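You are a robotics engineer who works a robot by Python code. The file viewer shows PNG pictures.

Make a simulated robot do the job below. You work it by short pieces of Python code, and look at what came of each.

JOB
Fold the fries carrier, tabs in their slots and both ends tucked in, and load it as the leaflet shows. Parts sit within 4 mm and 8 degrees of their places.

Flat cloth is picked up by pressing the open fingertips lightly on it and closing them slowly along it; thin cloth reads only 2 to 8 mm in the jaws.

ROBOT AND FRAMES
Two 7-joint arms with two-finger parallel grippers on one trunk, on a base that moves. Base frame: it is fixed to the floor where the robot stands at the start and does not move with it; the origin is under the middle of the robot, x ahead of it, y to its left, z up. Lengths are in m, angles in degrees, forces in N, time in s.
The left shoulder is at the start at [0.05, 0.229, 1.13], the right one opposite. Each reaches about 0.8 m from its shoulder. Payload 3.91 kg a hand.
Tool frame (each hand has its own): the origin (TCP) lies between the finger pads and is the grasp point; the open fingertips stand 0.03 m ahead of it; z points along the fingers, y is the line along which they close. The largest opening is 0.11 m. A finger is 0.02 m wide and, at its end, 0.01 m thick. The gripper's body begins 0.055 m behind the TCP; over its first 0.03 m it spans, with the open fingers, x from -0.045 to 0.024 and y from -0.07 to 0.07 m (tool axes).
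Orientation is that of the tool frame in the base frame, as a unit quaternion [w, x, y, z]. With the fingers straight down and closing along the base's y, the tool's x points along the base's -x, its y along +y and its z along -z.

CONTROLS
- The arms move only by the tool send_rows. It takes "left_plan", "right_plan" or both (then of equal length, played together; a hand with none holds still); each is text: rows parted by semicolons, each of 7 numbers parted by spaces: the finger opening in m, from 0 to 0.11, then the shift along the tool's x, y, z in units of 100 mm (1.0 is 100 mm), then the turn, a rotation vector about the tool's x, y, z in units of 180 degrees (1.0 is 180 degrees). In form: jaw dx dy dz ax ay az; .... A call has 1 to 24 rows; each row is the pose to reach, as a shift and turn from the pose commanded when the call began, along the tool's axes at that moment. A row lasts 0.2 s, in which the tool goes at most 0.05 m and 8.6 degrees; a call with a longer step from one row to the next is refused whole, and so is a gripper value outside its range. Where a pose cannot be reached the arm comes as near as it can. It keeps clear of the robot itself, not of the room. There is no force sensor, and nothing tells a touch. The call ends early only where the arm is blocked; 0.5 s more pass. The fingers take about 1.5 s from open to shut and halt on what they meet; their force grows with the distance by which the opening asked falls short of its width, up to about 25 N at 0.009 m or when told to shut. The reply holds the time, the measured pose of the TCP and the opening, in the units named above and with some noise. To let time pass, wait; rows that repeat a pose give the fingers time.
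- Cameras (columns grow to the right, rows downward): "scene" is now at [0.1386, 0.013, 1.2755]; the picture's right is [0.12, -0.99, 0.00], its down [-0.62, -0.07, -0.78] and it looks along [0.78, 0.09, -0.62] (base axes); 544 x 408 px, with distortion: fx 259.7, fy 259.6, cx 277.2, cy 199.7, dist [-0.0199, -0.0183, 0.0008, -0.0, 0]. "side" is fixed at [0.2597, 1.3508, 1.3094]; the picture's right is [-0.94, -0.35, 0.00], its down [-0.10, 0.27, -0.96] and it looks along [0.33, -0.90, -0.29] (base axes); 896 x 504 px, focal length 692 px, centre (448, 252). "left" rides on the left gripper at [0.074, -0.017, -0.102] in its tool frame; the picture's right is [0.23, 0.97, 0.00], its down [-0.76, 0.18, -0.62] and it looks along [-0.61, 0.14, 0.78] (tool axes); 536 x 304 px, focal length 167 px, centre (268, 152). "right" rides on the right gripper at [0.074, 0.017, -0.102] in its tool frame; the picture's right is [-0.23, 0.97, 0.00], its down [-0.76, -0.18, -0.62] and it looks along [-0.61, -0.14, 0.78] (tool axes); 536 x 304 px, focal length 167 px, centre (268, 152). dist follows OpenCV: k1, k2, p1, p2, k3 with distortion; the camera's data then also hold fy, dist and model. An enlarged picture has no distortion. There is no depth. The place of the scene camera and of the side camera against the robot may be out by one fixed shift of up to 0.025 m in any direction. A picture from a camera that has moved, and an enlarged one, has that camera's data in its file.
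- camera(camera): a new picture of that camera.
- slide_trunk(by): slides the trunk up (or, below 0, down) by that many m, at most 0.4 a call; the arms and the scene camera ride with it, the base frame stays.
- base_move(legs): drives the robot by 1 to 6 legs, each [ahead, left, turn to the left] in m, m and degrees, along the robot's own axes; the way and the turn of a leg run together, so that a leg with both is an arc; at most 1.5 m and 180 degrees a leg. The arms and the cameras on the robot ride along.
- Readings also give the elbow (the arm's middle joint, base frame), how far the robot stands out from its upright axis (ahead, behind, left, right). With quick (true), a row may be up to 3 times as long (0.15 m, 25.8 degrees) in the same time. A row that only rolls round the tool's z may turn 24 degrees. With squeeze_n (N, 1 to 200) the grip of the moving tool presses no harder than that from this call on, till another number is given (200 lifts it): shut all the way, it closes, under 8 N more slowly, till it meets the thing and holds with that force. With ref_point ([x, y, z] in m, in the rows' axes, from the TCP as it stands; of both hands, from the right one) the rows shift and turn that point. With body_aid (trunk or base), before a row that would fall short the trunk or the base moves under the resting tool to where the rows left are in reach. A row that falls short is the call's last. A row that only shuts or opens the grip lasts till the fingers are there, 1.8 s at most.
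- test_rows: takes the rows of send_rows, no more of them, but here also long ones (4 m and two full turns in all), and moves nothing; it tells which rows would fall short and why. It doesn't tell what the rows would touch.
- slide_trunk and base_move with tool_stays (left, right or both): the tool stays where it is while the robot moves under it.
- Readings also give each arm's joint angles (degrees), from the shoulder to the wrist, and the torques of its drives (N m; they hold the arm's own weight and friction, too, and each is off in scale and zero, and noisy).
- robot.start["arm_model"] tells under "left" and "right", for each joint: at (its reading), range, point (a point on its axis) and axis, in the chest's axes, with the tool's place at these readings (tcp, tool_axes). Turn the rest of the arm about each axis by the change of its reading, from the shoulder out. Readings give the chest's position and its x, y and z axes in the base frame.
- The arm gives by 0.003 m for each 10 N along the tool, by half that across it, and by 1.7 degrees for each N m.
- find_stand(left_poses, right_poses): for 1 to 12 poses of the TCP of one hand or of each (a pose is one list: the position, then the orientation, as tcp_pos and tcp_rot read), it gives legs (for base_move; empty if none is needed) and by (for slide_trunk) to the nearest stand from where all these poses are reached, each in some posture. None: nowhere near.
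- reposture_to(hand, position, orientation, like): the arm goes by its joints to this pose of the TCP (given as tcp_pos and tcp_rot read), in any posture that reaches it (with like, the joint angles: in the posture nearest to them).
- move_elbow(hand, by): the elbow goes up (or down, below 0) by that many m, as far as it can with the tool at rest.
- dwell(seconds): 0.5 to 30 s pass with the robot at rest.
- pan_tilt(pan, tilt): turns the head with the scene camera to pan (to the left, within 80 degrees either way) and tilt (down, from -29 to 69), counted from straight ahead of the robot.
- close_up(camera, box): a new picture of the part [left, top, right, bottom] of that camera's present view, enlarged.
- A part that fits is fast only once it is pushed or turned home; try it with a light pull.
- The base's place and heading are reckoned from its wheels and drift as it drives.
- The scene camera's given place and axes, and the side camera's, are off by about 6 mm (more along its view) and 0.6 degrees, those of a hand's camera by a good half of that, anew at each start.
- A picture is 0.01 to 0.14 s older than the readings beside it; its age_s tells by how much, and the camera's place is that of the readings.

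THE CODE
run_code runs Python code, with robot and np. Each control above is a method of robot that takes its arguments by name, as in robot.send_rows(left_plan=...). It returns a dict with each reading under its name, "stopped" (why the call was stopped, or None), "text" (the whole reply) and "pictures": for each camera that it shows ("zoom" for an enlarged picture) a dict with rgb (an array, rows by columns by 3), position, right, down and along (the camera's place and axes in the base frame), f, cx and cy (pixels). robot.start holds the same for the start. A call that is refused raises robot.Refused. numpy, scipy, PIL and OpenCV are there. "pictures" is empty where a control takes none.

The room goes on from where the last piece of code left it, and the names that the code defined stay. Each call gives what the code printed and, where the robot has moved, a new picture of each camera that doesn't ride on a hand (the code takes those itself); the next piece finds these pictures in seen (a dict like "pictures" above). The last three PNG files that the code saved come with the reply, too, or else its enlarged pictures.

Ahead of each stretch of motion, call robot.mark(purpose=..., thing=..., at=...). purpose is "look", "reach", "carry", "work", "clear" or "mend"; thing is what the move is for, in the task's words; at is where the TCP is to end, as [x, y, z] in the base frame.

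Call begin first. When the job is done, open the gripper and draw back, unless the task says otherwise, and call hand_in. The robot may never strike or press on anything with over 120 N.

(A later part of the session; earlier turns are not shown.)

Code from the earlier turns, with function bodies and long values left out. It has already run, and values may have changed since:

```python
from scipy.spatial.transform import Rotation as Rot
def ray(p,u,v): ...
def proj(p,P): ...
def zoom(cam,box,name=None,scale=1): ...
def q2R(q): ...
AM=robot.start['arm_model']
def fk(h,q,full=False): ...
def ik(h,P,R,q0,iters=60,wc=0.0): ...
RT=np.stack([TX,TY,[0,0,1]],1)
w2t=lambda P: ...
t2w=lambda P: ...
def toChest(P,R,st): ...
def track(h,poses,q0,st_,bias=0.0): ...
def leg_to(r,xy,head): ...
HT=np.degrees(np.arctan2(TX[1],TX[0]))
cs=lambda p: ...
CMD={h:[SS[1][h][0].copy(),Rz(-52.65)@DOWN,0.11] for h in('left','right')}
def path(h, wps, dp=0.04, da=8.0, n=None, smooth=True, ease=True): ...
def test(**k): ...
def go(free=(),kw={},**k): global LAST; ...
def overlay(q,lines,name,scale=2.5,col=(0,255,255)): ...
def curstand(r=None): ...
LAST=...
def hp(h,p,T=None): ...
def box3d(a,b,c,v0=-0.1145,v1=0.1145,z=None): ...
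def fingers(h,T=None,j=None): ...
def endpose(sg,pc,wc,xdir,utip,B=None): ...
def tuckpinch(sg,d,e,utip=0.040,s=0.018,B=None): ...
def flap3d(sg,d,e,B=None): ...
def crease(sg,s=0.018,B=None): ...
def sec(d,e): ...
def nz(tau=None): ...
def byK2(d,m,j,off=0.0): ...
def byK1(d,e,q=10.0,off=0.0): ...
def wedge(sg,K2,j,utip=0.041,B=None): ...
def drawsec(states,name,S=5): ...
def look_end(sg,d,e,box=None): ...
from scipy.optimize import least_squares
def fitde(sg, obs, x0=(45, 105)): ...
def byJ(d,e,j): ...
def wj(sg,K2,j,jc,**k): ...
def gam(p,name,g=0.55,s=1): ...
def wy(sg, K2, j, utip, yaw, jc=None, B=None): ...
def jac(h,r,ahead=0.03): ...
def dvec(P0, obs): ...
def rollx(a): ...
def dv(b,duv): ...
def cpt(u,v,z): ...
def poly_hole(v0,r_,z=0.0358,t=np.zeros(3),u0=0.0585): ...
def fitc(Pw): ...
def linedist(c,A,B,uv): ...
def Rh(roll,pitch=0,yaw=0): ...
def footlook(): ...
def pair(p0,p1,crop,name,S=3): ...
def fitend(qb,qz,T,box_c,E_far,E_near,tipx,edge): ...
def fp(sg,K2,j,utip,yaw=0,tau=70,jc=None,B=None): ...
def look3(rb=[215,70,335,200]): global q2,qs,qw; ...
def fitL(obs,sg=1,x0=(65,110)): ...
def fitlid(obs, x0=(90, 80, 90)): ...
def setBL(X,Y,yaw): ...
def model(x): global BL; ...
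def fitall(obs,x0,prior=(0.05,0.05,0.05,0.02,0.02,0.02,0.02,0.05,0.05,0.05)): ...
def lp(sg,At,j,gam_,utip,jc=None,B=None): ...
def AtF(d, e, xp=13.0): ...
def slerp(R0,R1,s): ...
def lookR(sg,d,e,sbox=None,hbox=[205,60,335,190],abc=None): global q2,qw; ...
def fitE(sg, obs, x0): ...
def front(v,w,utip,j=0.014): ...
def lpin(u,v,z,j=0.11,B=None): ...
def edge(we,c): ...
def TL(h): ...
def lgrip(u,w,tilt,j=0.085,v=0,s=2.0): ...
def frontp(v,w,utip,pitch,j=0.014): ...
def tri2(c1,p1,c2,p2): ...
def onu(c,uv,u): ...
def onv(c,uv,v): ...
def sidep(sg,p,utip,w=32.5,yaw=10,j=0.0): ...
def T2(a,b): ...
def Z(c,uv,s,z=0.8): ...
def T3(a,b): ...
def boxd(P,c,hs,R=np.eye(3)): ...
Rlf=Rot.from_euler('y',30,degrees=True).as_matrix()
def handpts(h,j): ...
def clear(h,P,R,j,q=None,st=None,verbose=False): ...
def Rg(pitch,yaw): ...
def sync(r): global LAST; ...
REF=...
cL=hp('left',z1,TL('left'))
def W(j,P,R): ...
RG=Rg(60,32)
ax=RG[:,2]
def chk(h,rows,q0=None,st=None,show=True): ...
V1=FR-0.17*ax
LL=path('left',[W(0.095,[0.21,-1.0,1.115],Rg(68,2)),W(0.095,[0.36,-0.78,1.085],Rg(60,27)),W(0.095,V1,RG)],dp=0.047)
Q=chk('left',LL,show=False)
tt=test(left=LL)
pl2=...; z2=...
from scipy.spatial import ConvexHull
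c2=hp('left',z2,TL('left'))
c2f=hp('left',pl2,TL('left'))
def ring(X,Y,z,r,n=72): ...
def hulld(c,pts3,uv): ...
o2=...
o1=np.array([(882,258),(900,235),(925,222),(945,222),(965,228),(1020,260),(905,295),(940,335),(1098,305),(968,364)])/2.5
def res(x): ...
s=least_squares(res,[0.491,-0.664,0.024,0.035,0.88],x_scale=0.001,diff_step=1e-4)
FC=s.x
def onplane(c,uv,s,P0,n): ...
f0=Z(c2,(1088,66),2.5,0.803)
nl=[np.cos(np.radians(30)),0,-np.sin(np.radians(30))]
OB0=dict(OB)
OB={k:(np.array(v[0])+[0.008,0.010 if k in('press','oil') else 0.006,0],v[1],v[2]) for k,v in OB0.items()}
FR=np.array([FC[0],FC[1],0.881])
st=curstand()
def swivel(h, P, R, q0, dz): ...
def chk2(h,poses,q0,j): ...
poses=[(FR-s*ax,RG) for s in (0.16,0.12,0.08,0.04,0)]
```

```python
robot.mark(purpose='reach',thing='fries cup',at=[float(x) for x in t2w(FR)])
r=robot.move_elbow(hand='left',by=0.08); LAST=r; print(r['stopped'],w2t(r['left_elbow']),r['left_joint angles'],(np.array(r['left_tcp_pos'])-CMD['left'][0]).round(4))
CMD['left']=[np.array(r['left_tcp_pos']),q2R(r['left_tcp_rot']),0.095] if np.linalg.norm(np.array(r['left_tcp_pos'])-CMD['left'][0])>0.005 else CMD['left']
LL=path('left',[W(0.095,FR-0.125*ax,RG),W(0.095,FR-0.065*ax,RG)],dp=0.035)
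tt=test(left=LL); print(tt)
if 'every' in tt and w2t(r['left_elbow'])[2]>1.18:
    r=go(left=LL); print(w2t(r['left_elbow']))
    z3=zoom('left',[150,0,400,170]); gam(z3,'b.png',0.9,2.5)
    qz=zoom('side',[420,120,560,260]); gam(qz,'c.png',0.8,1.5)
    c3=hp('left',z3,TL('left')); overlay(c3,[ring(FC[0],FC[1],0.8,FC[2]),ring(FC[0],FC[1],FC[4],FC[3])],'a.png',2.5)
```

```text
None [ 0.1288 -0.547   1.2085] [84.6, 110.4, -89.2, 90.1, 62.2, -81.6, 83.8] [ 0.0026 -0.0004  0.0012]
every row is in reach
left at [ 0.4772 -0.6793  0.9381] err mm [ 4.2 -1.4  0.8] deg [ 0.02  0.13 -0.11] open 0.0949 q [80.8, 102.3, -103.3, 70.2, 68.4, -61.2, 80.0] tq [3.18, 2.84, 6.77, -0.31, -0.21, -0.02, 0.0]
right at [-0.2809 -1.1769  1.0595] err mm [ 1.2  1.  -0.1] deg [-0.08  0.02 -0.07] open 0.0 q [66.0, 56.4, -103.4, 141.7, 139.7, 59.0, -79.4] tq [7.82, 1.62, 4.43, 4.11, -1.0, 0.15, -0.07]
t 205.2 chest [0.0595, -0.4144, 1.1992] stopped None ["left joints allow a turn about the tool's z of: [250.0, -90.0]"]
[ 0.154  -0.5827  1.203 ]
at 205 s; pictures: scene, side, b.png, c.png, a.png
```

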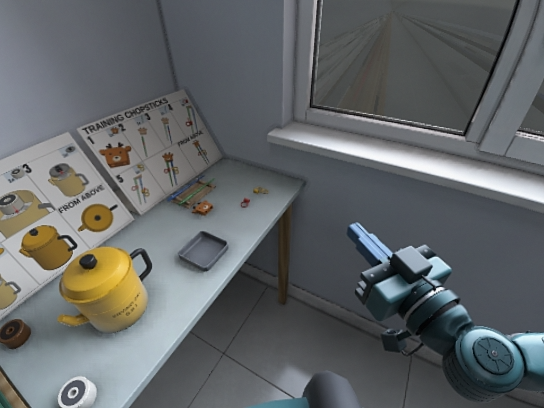

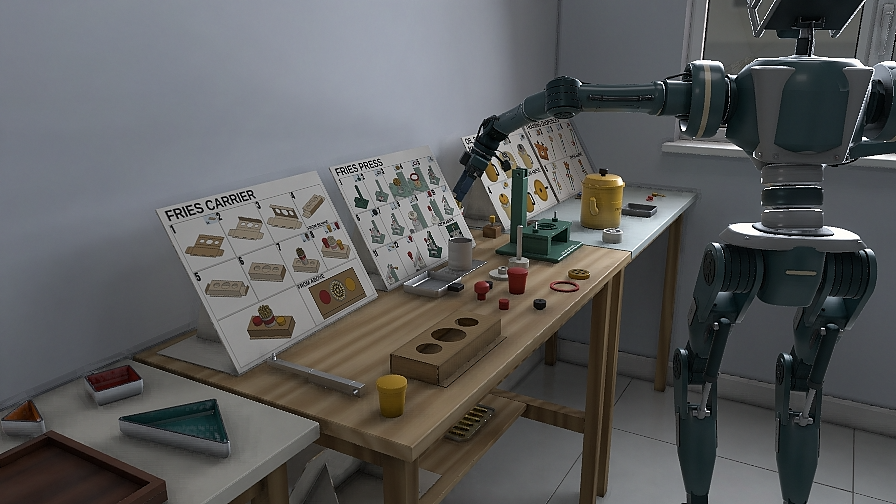

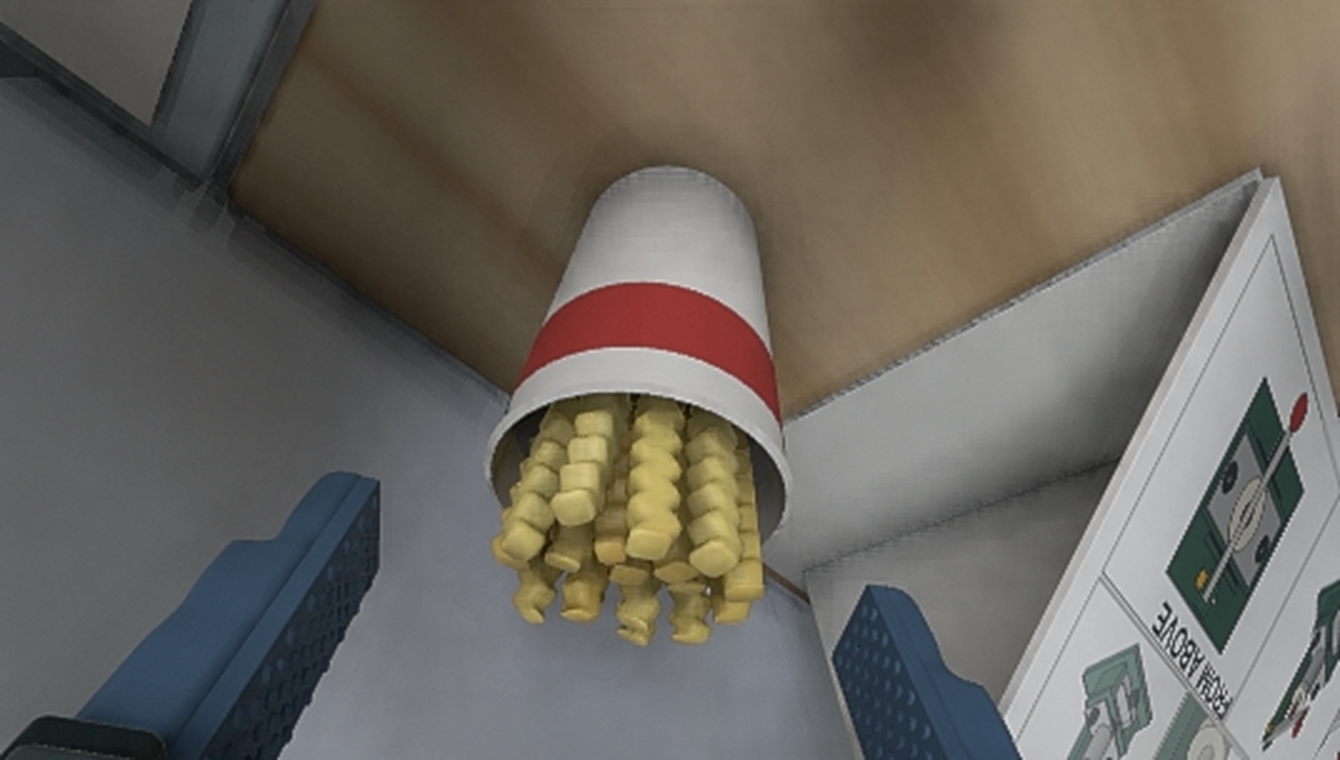

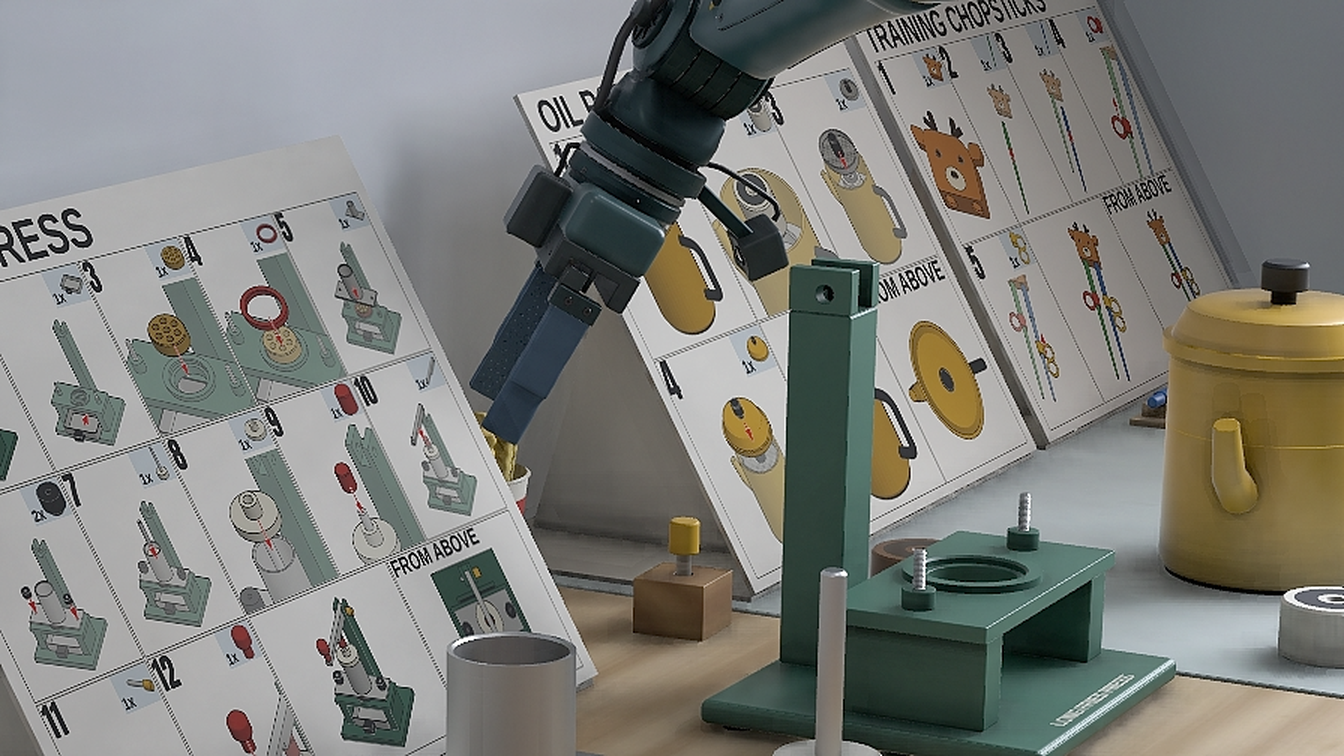

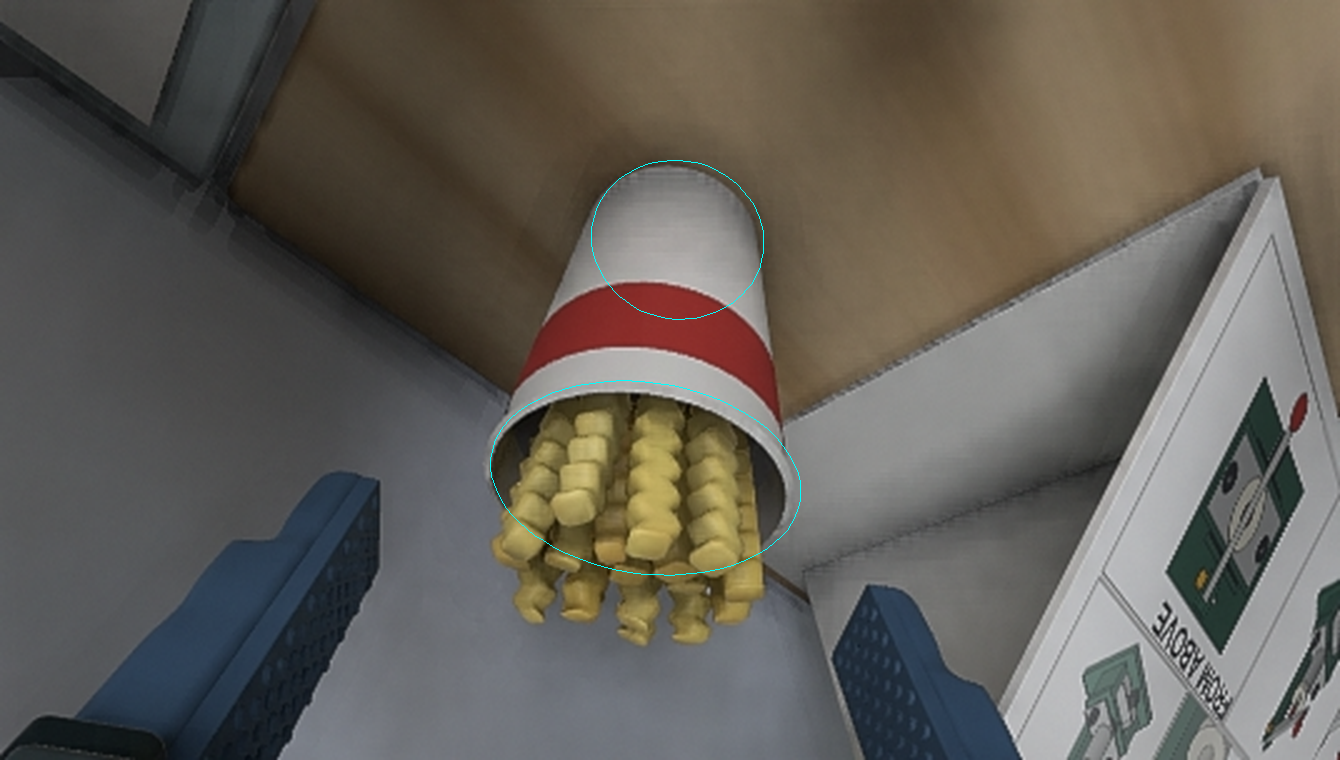

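```python
o3=np.array([(610,188),(640,169),(668,165),(705,174),(740,200),(757,240),(768,330),(575,255),(535,345),(484,460),(792,490),(785,520),(492,490)])/2.5
def res3(x):
    P=np.vstack([ring(x[0],x[1],0.8,x[2]),ring(x[0],x[1],x[4],x[3])])
    near=proj(c3,ring(x[0],x[1],x[4],x[3]-0.0015,720)); d=np.linalg.norm(near-np.array((630,393))/2.5,axis=1).min()
    return np.r_[hulld(c3,P,o3),d,(x[2:]-FC[2:])*500]
s=least_squares(res3,FC,x_scale=0.001,diff_step=1e-4); print(s.x.round(4),s.fun.round(1)); FC3=s.x
off=np.array(LAST['left_tcp_pos'])-CMD['left'][0]
FRm=np.array([FC3[0],FC3[1],0.881]); 
def Wm(j,P,R): return (j,t2w(P)-off,RT@R)
LL=[Wm(0.095,FRm-0.05*ax,RG),Wm(0.095,FRm-0.025*ax,RG),Wm(0.092,FRm-0.007*ax,RG),Wm(0.090,FRm,RG)]
tt=test(left=LL); print(tt)
if 'every' in tt and np.linalg.norm(FC3[:2]-FC[:2])<0.006:
    r=go(left=LL); print(w2t(r['left_elbow']))
    z4=zoom('left',[150,30,400,200]); gam(z4,'b.png',0.9,2.5)
    qz=zoom('side',[420,120,560,260]); gam(qz,'c.png',0.8,1.5)
    c4=hp('left',z4,TL('left')); overlay(c4,[ring(FC3[0],FC3[1],0.8,FC3[2]),ring(FC3[0],FC3[1],FC3[4],FC3[3])]+fingers('left'),'a.png',2.5)
```

```text
[ 0.5023 -0.6612  0.0231  0.0352  0.8818] [-0.1  0.3  0.2 -0.3  0.1  0.4 -0.3 -0.4 -0.3  0.9  0.3 -0.3 -0.6  0.4 -0.2 -0.1  0.1]
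every row is in reach
left at [ 0.5007 -0.6614  0.8809] err mm [ 2.6 -1.7  0.7] deg [0.15 0.03 0.05] open 0.0895 q [75.6, 93.6, -114.9, 55.6, 80.8, -46.6, 77.0] tq [4.74, 2.99, 5.2, -1.72, 0.03, 0.0, -0.03]
right at [-0.2809 -1.1769  1.0594] err mm [ 1.2  1.  -0.2] deg [-0.08  0.02 -0.07] open 0.0 q [65.9, 56.3, -103.4, 141.7, 139.7, 59.0, -79.4] tq [7.8, 1.62, 4.37, 4.21, -1.0, 0.1, -0.1]
t 206.7 chest [0.0594, -0.4144, 1.1991] stopped None ["left joints allow a turn about the tool's z of: [240.0, -90.0]"]
[ 0.1717 -0.6234  1.1935]
at 207 s; pictures: scene, side, b.png, c.png, a.png
```

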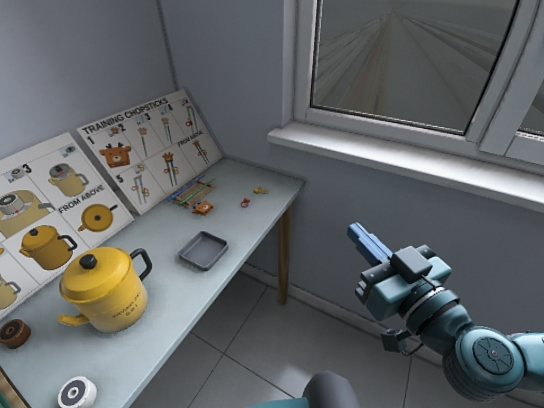

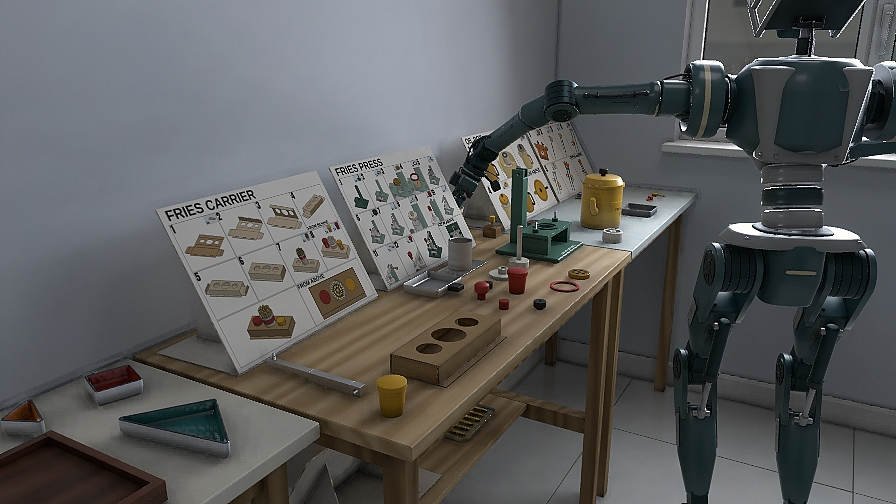

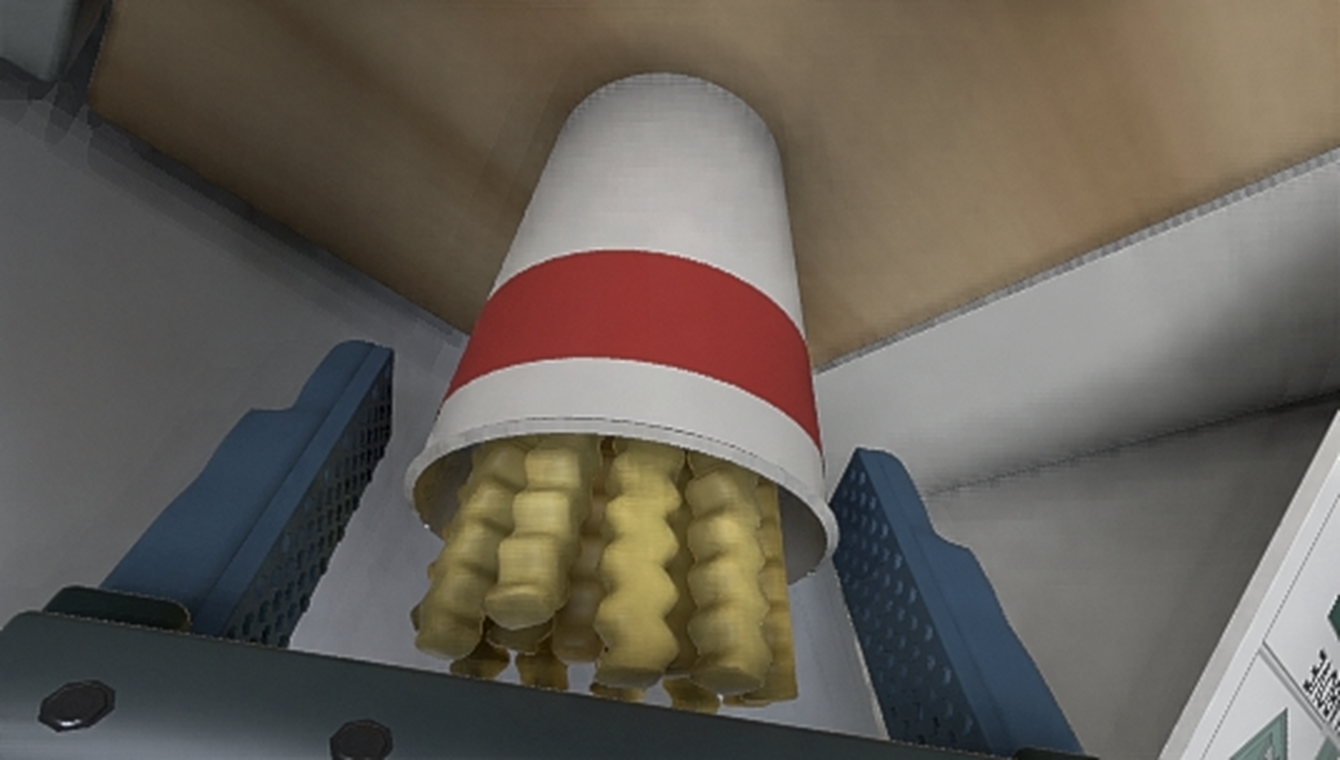

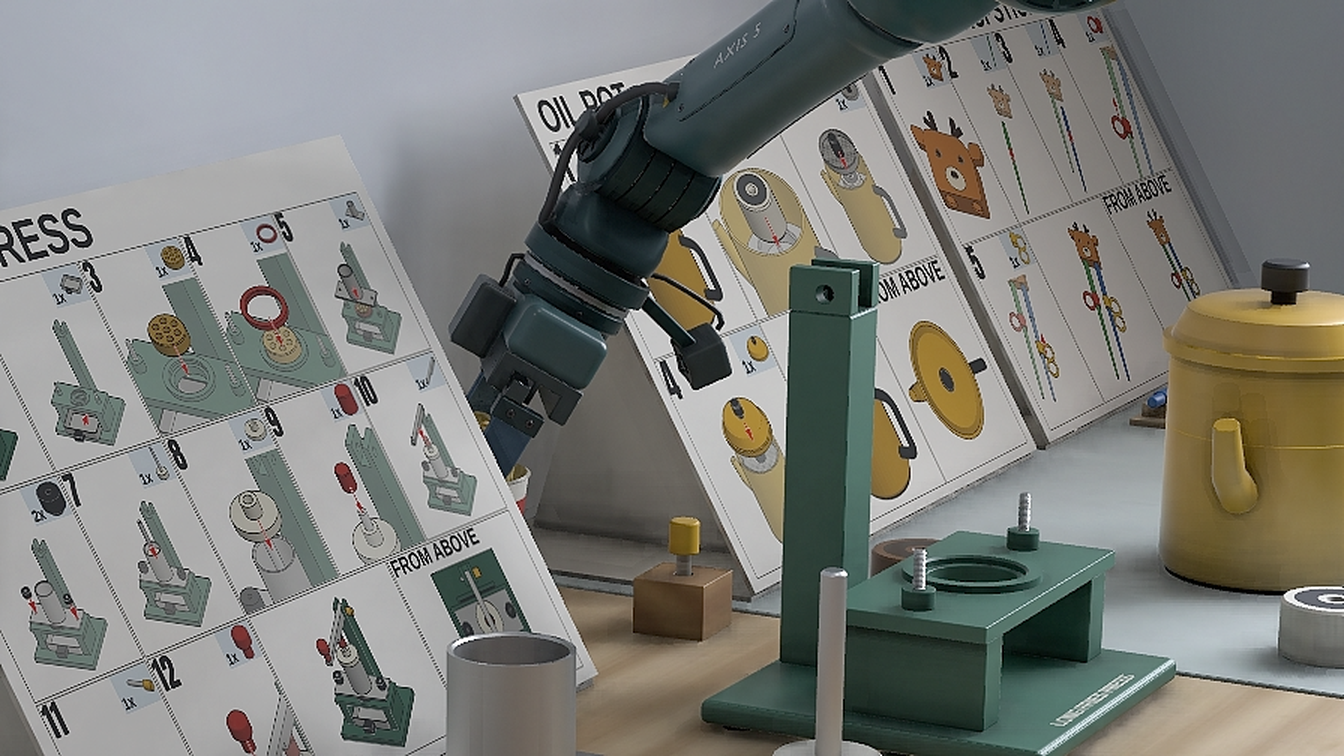

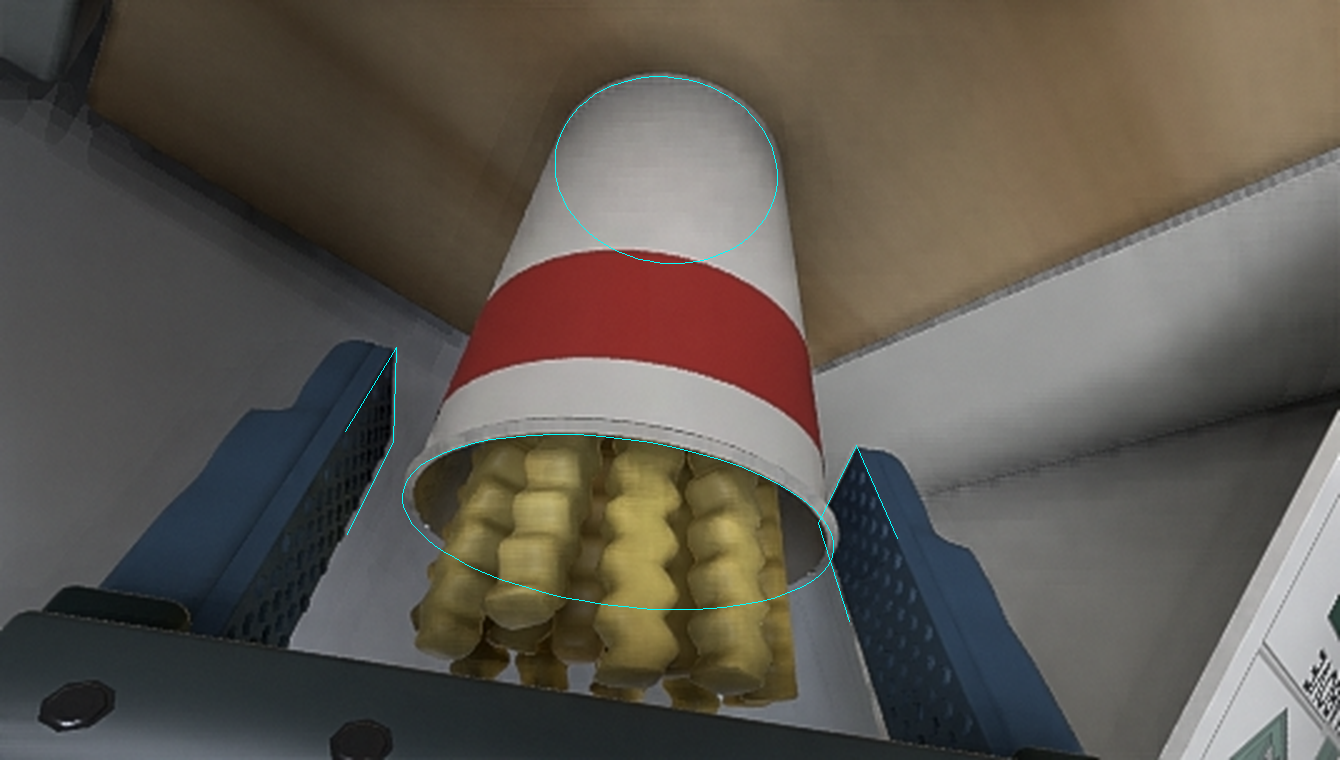

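```python
Pg,Rgc=CMD['left'][0].copy(),CMD['left'][1].copy()
r=go(left=[(0.0,Pg,Rgc)],kw=dict(squeeze_n=10))
if 0.062<r['left_opening']<0.074:
    robot.mark(purpose='carry',thing='fries cup',at=[float(x) for x in t2w([0.105,0.036,0.883])])
    axw=RT@ax
    r=go(left=[(0.0,Pg+[0,0,0.006],Rgc),(0.0,Pg+[0,0,0.015]-0.005*axw,Rgc),(0.0,Pg+[0,0,0.02]-0.015*axw,Rgc)])
z5=zoom('left',[150,30,400,200]); gam(z5,'b.png',0.9,2.5)
TG=(t2w(FRm)*0+np.array(w2t(LAST['left_tcp_pos'])))
dP=np.array(LAST['left_tcp_pos'])-t2w([0.5007,-0.6614,0.8809])
c5=hp('left',z5,TL('left')); overlay(c5,[ring(FC3[0],FC3[1],0.8,FC3[2])+dP,ring(FC3[0],FC3[1],FC3[4],FC3[3])+dP]+fingers('left'),'a.png',2.5)
```

```text
left at [ 0.5007 -0.6616  0.881 ] err mm [ 2.6 -1.9  0.8] deg [ 0.11 -0.11 -0.1 ] open 0.0695 q [75.6, 93.6, -114.9, 55.6, 80.9, -46.6, 76.9] tq [4.0, 3.4, 4.96, -1.87, -0.13, 0.0, 0.02]
right at [-0.2809 -1.1768  1.0595] err mm [ 1.2  1.1 -0.1] deg [-0.06  0.1  -0.11] open 0.0 q [65.9, 56.3, -103.4, 141.7, 139.7, 59.0, -79.4] tq [7.97, 1.98, 4.23, 4.26, -0.98, 0.1, -0.06]
t 208.0 chest [0.0595, -0.4144, 1.1991] stopped None ["left joints allow a turn about the tool's z of: [240.0, -90.0]"]
left at [ 0.4941 -0.665   0.9138] err mm [ 2.3 -1.3  0.6] deg [ 0.11 -0.11 -0.1 ] open 0.0695 q [78.1, 98.6, -107.7, 62.0, 73.9, -54.0, 77.2] tq [3.42, 2.83, 6.22, -1.55, -0.14, 0.07, 0.02]
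right at [-0.2808 -1.1767  1.0594] err mm [ 1.3  1.1 -0.2] deg [0. 0. 0.] open 0.0 q [65.9, 56.3, -103.4, 141.7, 139.7, 59.0, -79.4] tq [8.12, 1.98, 4.53, 4.47, -0.93, 0.09, -0.08]
t 209.1 chest [0.0596, -0.4144, 1.1991] stopped None ["left joints allow a turn about the tool's z of: [250.0, -90.0]"]
at 209 s; pictures: scene, side, b.png, a.png
```

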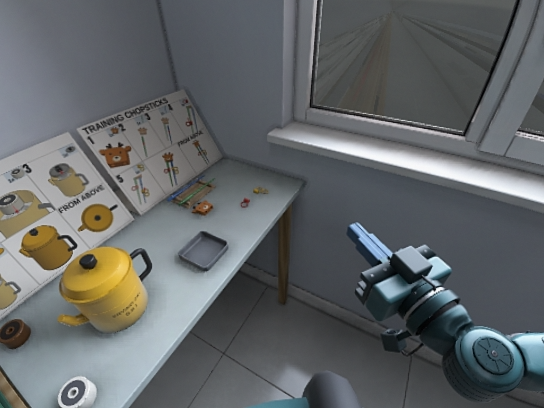

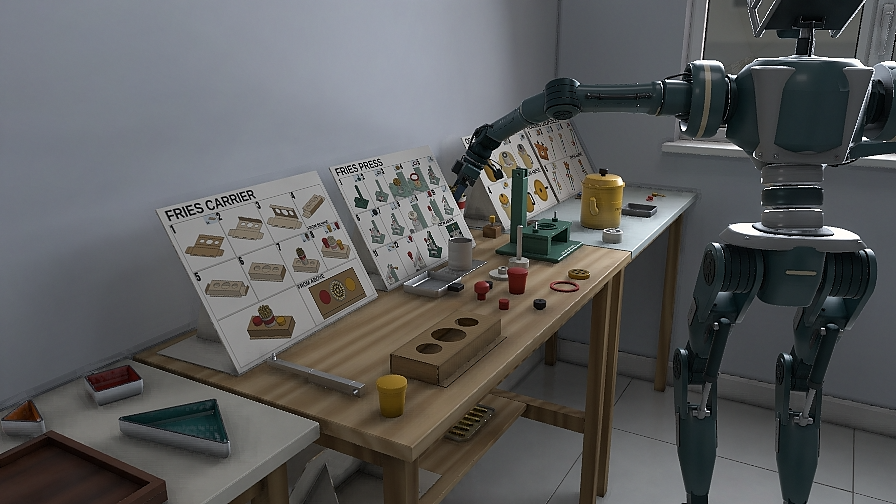

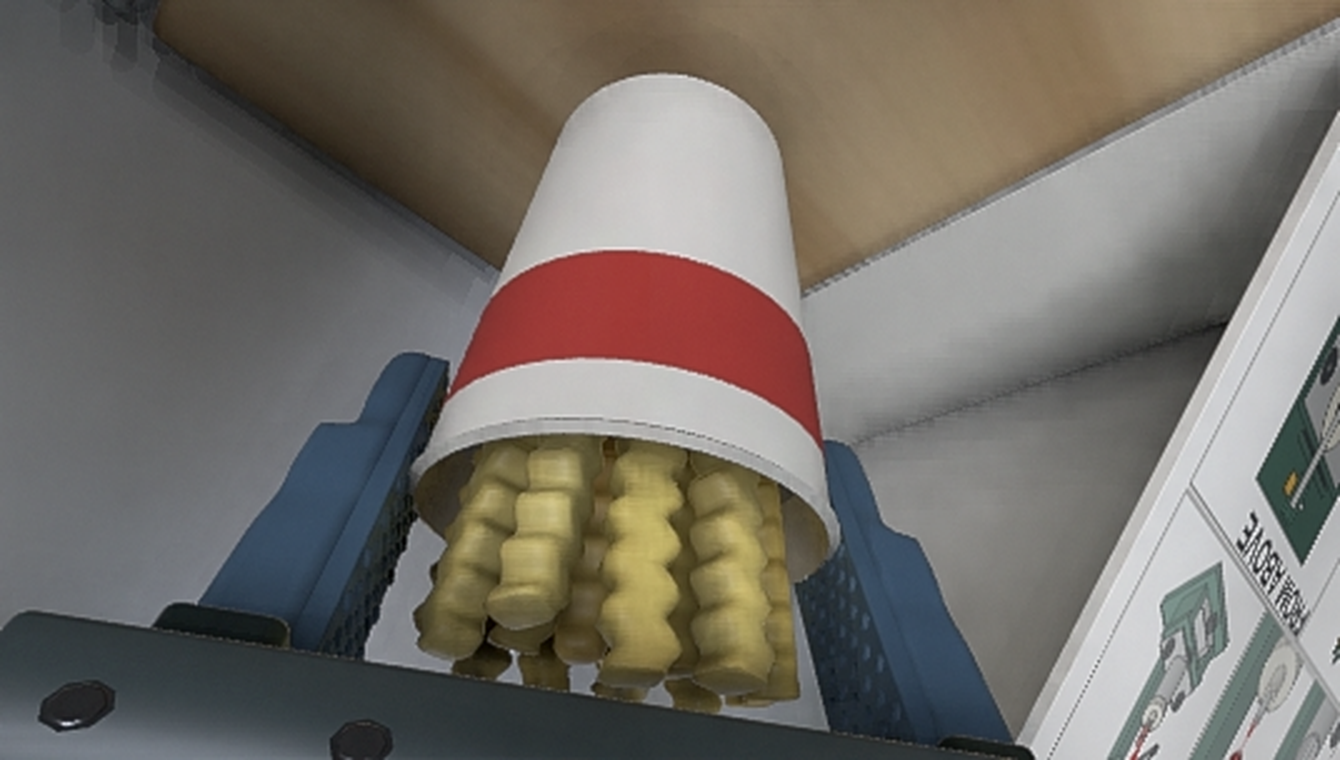

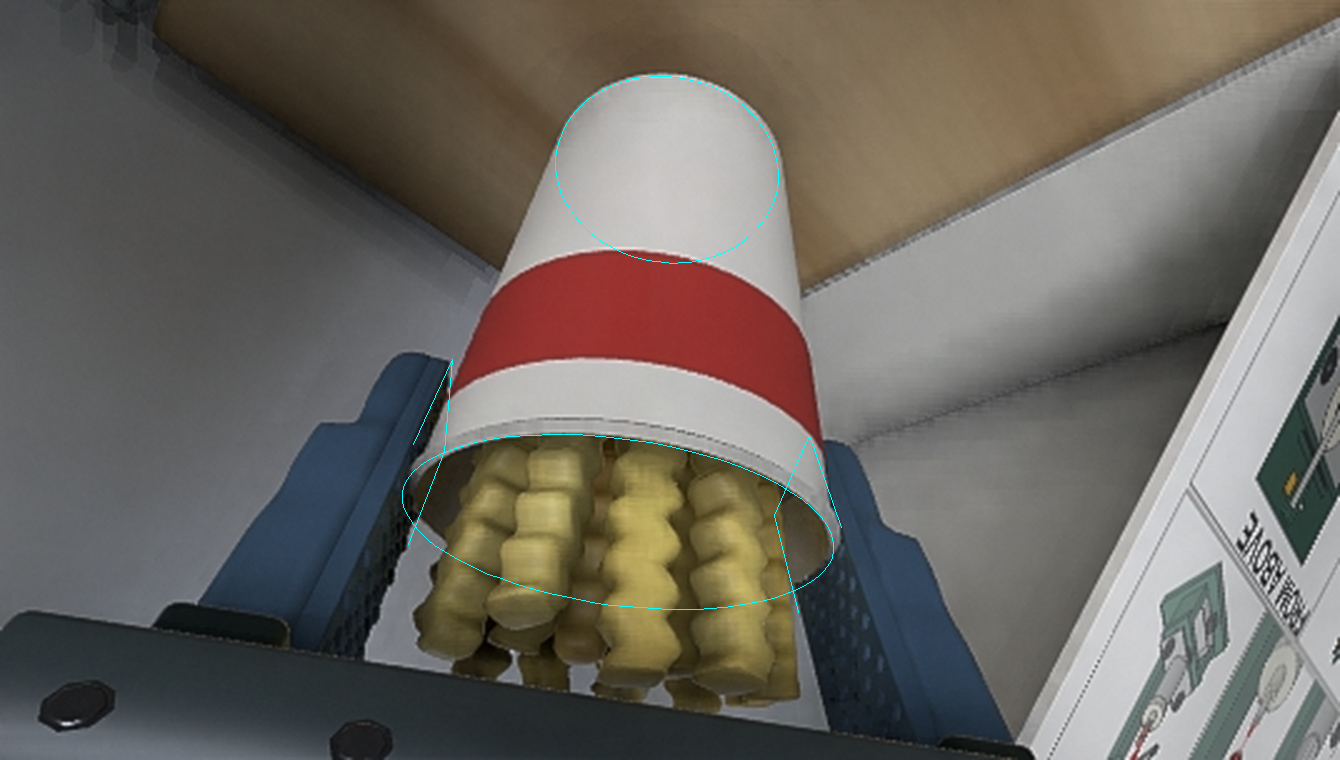

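```python
st=curstand()
def fromChest(P,R,st):
    Q=Rot.from_euler('z',st[2],degrees=True).as_matrix(); return Q@np.array(P)+[-st[0],st[1],st[3]],Q@R
Rcorr=RG.T@(RT.T@Rgc)
Pc,Rc=fromChest([0.46,0.11,-0.09],Rg(60,-45),st); print(Pc)
P0=w2t(CMD['left'][0])
wps=[W(0.0,P0+[-0.045,-0.028,0.105],RG),W(0.0,[0.385,-0.755,1.10],Rg(60,22)),W(0.0,[0.27,-0.92,1.125],Rg(60,-15)),W(0.0,[0.11,-1.08,1.12],Rg(60,-65)),W(0.0,Pc,Rc)]
LL=path('left',wps,dp=0.046,da=8.0); print(len(LL))
Q=chk('left',LL)
print(test(left=LL[:24]))
for yaw in (90,60,0,-60):
    Pr,Rr=fromChest([0.49,-0.34,-0.19],Rg(90,yaw),st)
    RR=path('right',[W(0.07,Pr,Rr)],dp=0.04); print(yaw,len(RR),test(right=RR[:24]))
```

```text
[-0.0812 -1.1639  1.1091]
24
0 [ 0.483 -0.669  0.933] [  78.  102. -103.   67.   71.  -59.   78.] 0.0 [ 0.15 -0.59  1.2 ] {'press': 57, 'oil': 29, 'col': 74, 'wall': 77}
1 [ 0.467 -0.679  0.972] [ 79. 106. -95.  75.  67. -67.  79.] 0.0 [ 0.14 -0.57  1.21] {'press': 72, 'oil': 43}
2 [ 0.45 -0.69  1.01] [ 79. 109. -88.  82.  65. -75.  80.] 0.0 [ 0.13 -0.56  1.22] {'oil': 63}
3 [ 0.428 -0.711  1.043] [ 79. 111. -82.  89.  64. -81.  80.] 0.0 [ 0.13 -0.55  1.22] {}
4 [ 0.406 -0.733  1.072] [ 79. 112. -77.  95.  65. -87.  79.] 0.0 [ 0.13 -0.55  1.22] {}
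5 [ 0.383 -0.759  1.101] [ 78. 111. -71. 101.  66. -92.  78.] 0.0 [ 0.13 -0.55  1.22] {}
6 [ 0.359 -0.792  1.106] [ 78. 110. -69. 106.  67. -92.  77.] 0.0 [ 0.13 -0.55  1.23] {}
7 [ 0.336 -0.826  1.111] [ 77. 108. -66. 111.  69. -92.  76.] 0.0 [ 0.14 -0.56  1.22] {}
8 [ 0.311 -0.861  1.116] [ 77. 105. -64. 115.  70. -93.  74.] 0.0 [ 0.14 -0.57  1.22] {}
9 [ 0.287 -0.895  1.121] [ 76. 102. -61. 117.  70. -94.  73.] 0.0 [ 0.15 -0.59  1.22] {}
10 [ 0.262 -0.928  1.125] [ 76.  98. -59. 119.  71. -95.  70.] 0.0 [ 0.16 -0.61  1.21] {}
11 [ 0.238 -0.952  1.124] [ 76.  95. -58. 122.  72. -94.  68.] 0.0 [ 0.17 -0.62  1.21] {}
12 [ 0.214 -0.976  1.123] [ 76.  91. -58. 123.  72. -93.  65.] 0.0 [ 0.18 -0.64  1.21] {}
13 [ 0.188 -1.002  1.122] [ 76.  87. -57. 124.  73. -93.  62.] 0.0 [ 0.18 -0.66  1.2 ] {}
14 [ 0.164 -1.026  1.122] [ 77.  83. -57. 125.  73. -92.  59.] 0.0 [ 0.19 -0.68  1.2 ] {}
15 [ 0.138 -1.052  1.121] [ 77.  78. -58. 124.  73. -91.  55.] 0.0 [ 0.19 -0.71  1.19] {}
16 [ 0.114 -1.076  1.12 ] [ 78.  73. -59. 123.  74. -90.  51.] 0.0 [ 0.19 -0.73  1.19] {}
17 [ 0.085 -1.091  1.119] [ 79.  70. -60. 123.  75. -89.  48.] 0.0 [ 0.19 -0.75  1.19] {}
18 [ 0.054 -1.105  1.117] [ 80.  66. -61. 124.  76. -88.  44.] 0.0 [ 0.19 -0.77  1.18] {}
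19 [ 0.025 -1.118  1.115] [ 80.  62. -62. 123.  77. -86.  41.] 0.0 [ 0.19 -0.79  1.18] {}
20 [-0.007 -1.131  1.113] [ 81.  57. -64. 122.  78. -85.  37.] 0.0 [ 0.18 -0.82  1.18] {}
21 [-0.036 -1.144  1.112] [ 82.  53. -65. 120.  79. -83.  32.] 0.0 [ 0.18 -0.84  1.18] {}
22 [-0.066 -1.157  1.11 ] [ 83.  48. -66. 118.  80. -82.  27.] 0.0 [ 0.17 -0.86  1.18] {}
23 [-0.081 -1.164  1.109] [ 83.  46. -67. 117.  81. -81.  24.] 0.0 [ 0.16 -0.88  1.18] {}
every row is in reach
90 14 right hand would fall short: row 5, 6, 7, 8, 9, 10, 11, 12, 13, 14 (row 5: joint 3, 5 at its end (1 is at the shoulder); short by 0.021 m and 8.0 degrees; another posture of the arm reaches the last pose; with body_aid the robot looks for a place from which the rows are in reach)
60 13 right hand would fall short: row 4, 5, 6, 7, 8, 9, 10, 11, 12, 13 (row 4: joint 3, 5 at its end (1 is at the shoulder); short by 0.011 m and 4.0 degrees; another posture of the arm reaches the last pose; with body_aid the robot looks for a place from which the rows are in reach)
0 13 right hand would fall short: row 4, 5, 6, 7, 8, 9, 10, 11, 12, 13 (row 4: joint 3, 4, 5 at its end (1 is at the shoulder); short by 0.023 m and 8.0 degrees; another posture of the arm reaches the last pose; with body_aid the robot looks for a place from which the rows are in reach)
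-60 17 right hand would fall short: row 3, 4, 5, 6, 7, 8, 9, 10, 11, 12, 13, 14, 15, 16, 17 (row 3: joint 4 at its end (1 is at the shoulder); short by 0.015 m and 7.0 degrees; another posture of the arm reaches the last pose; with body_aid the robot looks for a place from which the rows are in reach)
at 209 s; pictures: scene, side
```

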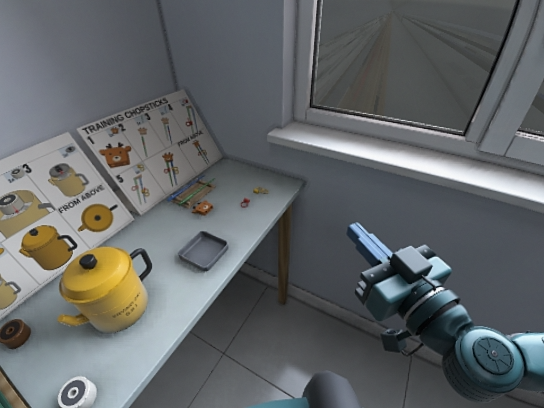

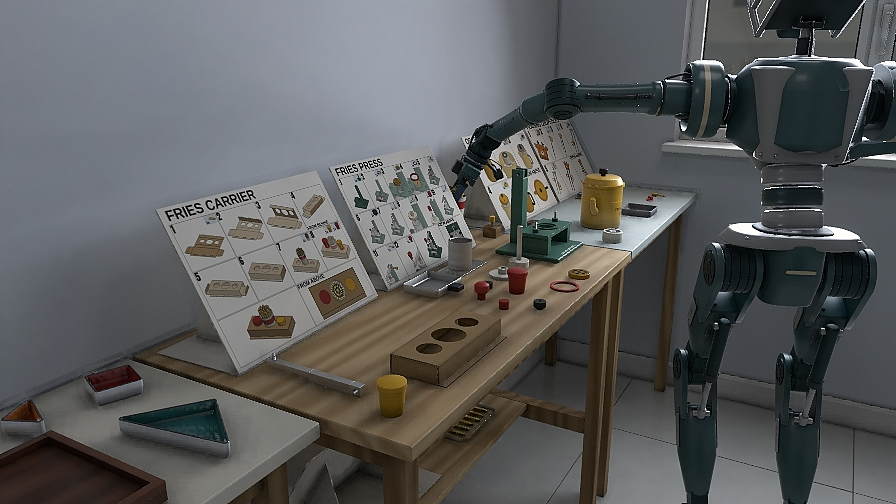

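```python
qr0=np.array(LAST['right_joint angles'],float)
Pcr,Rcr=np.array([0.49,-0.34,-0.19]),Rg(90,70)
q1,ep,er=ik('right',Pcr,Rcr,[85,50,-90,70,100,-75,0]); print(q1.round(0),ep,er)
p0,R0=fk('right',qr0); Pm,Rm=toChest(w2t(CMD['right'][0]),RT.T@CMD['right'][1],st); dp0=Pm-p0; dR0=R0.T@Rm
wps=[]
for s_ in np.linspace(0,1,13)[1:]:
    p_,R_=fk('right',qr0+s_*(q1-qr0)); p_=p_+dp0*(1-s_); R_=R_@Rot.from_rotvec(Rot.from_matrix(dR0).as_rotvec()*(1-s_)).as_matrix()
    wps.append(W(0.07*s_,*fromChest(p_,R_,st))); print(p_.round(3),fromChest(p_,R_,st)[0].round(3))
RR=path('right',wps,dp=0.04,da=7.5); print(len(RR))
RR+= [RR[-1]]*(24-len(RR))
print(test(left=LL,right=RR[:24]))
```

```text
[ 92.  59. -92.  92.  91. -89. -37.] 4.943029487925814e-06 0.0015926214160596052
[ 0.409 -0.063 -0.134] [-0.261 -1.178  1.065]
[ 0.415 -0.049 -0.135] [-0.246 -1.179  1.064]
[ 0.42  -0.042 -0.141] [-0.238 -1.181  1.058]
[ 0.426 -0.043 -0.153] [-0.236 -1.187  1.046]
[ 0.434 -0.052 -0.169] [-0.242 -1.198  1.03 ]
[ 0.444 -0.071 -0.186] [-0.255 -1.214  1.014]
[ 0.457 -0.099 -0.201] [-0.278 -1.236  0.998]
[ 0.47  -0.136 -0.213] [-0.308 -1.261  0.986]
[ 0.481 -0.182 -0.219] [-0.346 -1.289  0.98 ]
[ 0.49  -0.232 -0.218] [-0.39  -1.315  0.981]
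[ 0.493 -0.286 -0.208] [-0.439 -1.337  0.991]
[ 0.49 -0.34 -0.19] [-0.49  -1.353  1.009]
19
every row is in reach
at 209 s; pictures: scene, side
```

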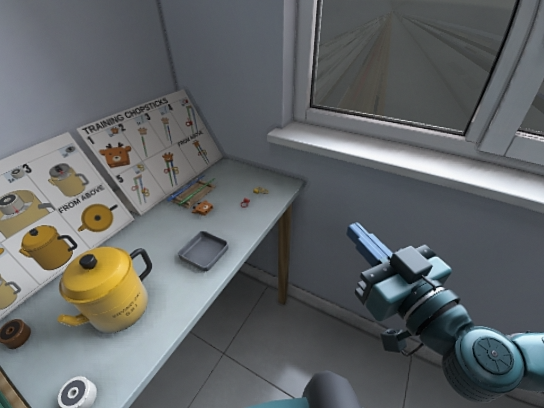

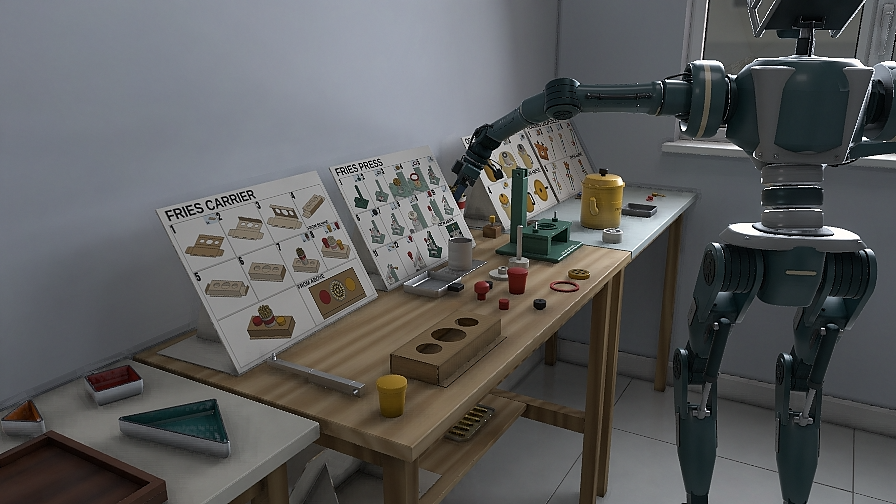

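```python
r=go(left=LL,right=RR[:24]); print(w2t(r['left_elbow']),w2t(r['right_elbow']),r['stands out'])
z5=zoom('left',[150,30,400,200]); gam(z5,'b.png',0.9,2.5)
```

```text
left at [-0.0807 -1.1644  1.1072] err mm [ 0.4 -0.4 -1.9] deg [ 0.06  0.18 -0.18] open 0.0695 q [86.0, 47.2, -72.2, 117.1, 82.1, -77.0, 24.6] tq [14.91, 1.01, 8.32, 0.09, 0.04, 0.35, 0.01]
right at [-0.4896 -1.3531  1.0085] err mm [ 0.8  0.4 -0.6] deg [ 0.    0.   -0.09] open 0.0704 q [113.3, 55.5, -124.0, 92.3, 102.8, -75.4, -38.6] tq [12.4, -2.34, 5.62, -0.71, -0.11, -0.1, -0.09]
t 214.8 chest [0.0606, -0.4144, 1.2045] stopped None ["left joints allow a turn about the tool's z of: [190.0, -150.0]", "right joints allow a turn about the tool's z of: [210.0, -130.0]"]
[ 0.1645 -0.8731  1.1956] [-0.7088 -1.1579  1.2688] [0.548, 0.295, 0.509, 0.546]
at 215 s; pictures: scene, side, b.png
```

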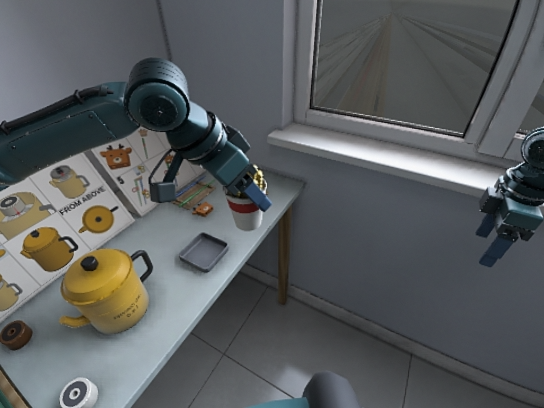

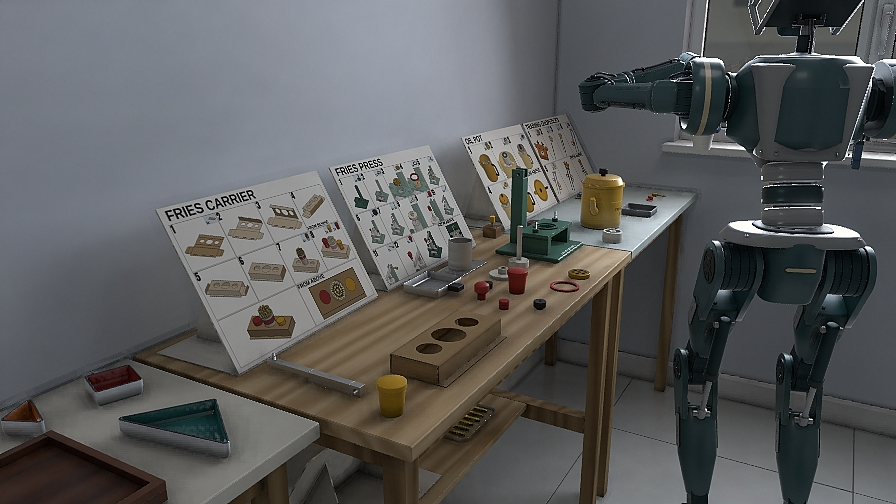

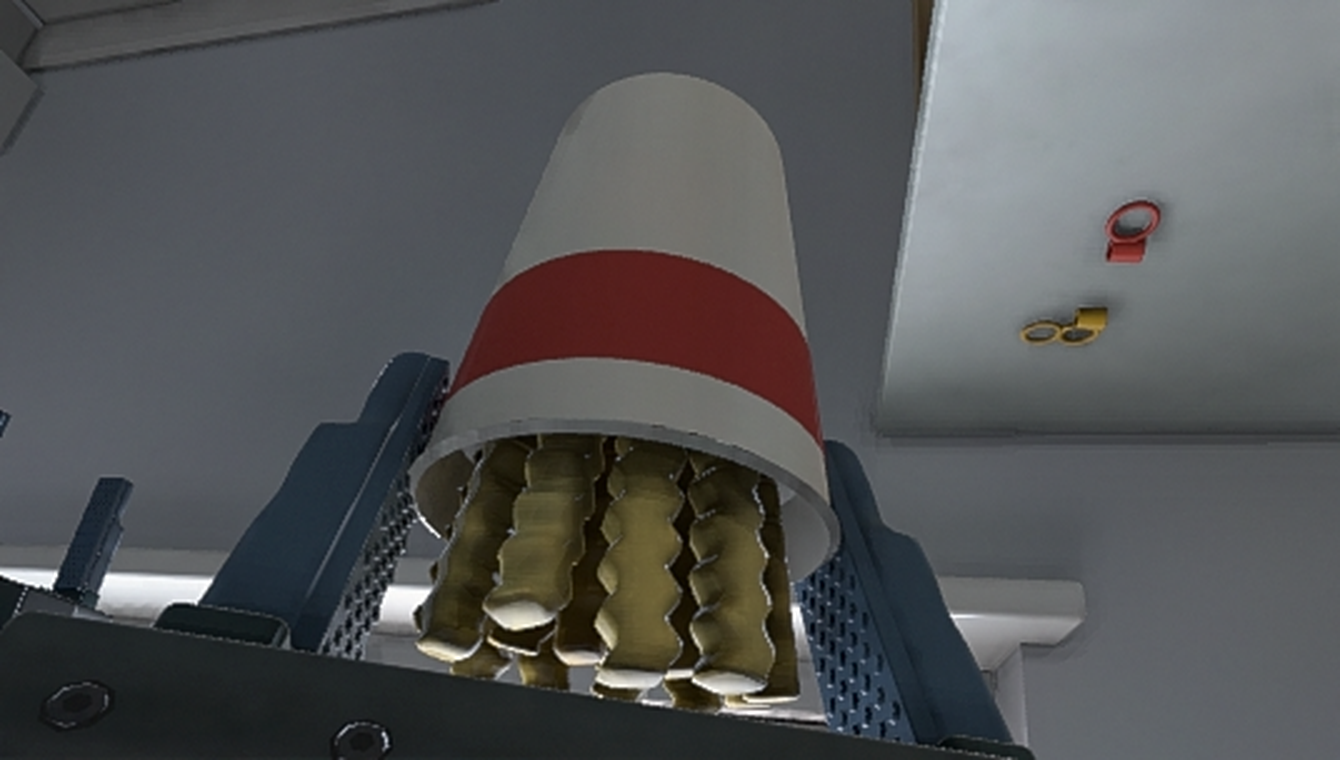

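```python
w1=t2w([-0.47,-0.40,0]); w2=t2w([-0.39,0.035,0])
l1=leg_to(LAST,w1[:2],HT-35); l2=leg_to({'robot x, y, heading':[w1[0],w1[1],HT-35]},w2[:2],HT); print(l1,l2)
r=robot.base_move(legs=[l1,l2]); sync(r); print(r['stopped'],curstand(),r['left_opening'])
print(w2t(CMD['left'][0]),w2t(CMD['right'][0]))
p2=robot.camera(camera='scene')['pictures']['scene']
BL=REF['BL']
overlay(cs(p2),box3d(90,90,90),'a.png',2.4)
pl=robot.camera(camera='left')['pictures']['left']; overlay(hp('left',pl),box3d(90,90,90),'b.png',2.5)
```

```text
[-0.3747, 0.137, 33.96] [-0.0554, 0.4458, 35.0]
None (np.float64(0.3943396040819969), np.float64(0.029565360244753352), np.float64(-0.5637422997419659), 1.2055) 0.0695
[0.067  0.134  1.1084] [ 0.0928 -0.3172  1.0079]
at 221 s; pictures: scene, side, a.png, b.png
```

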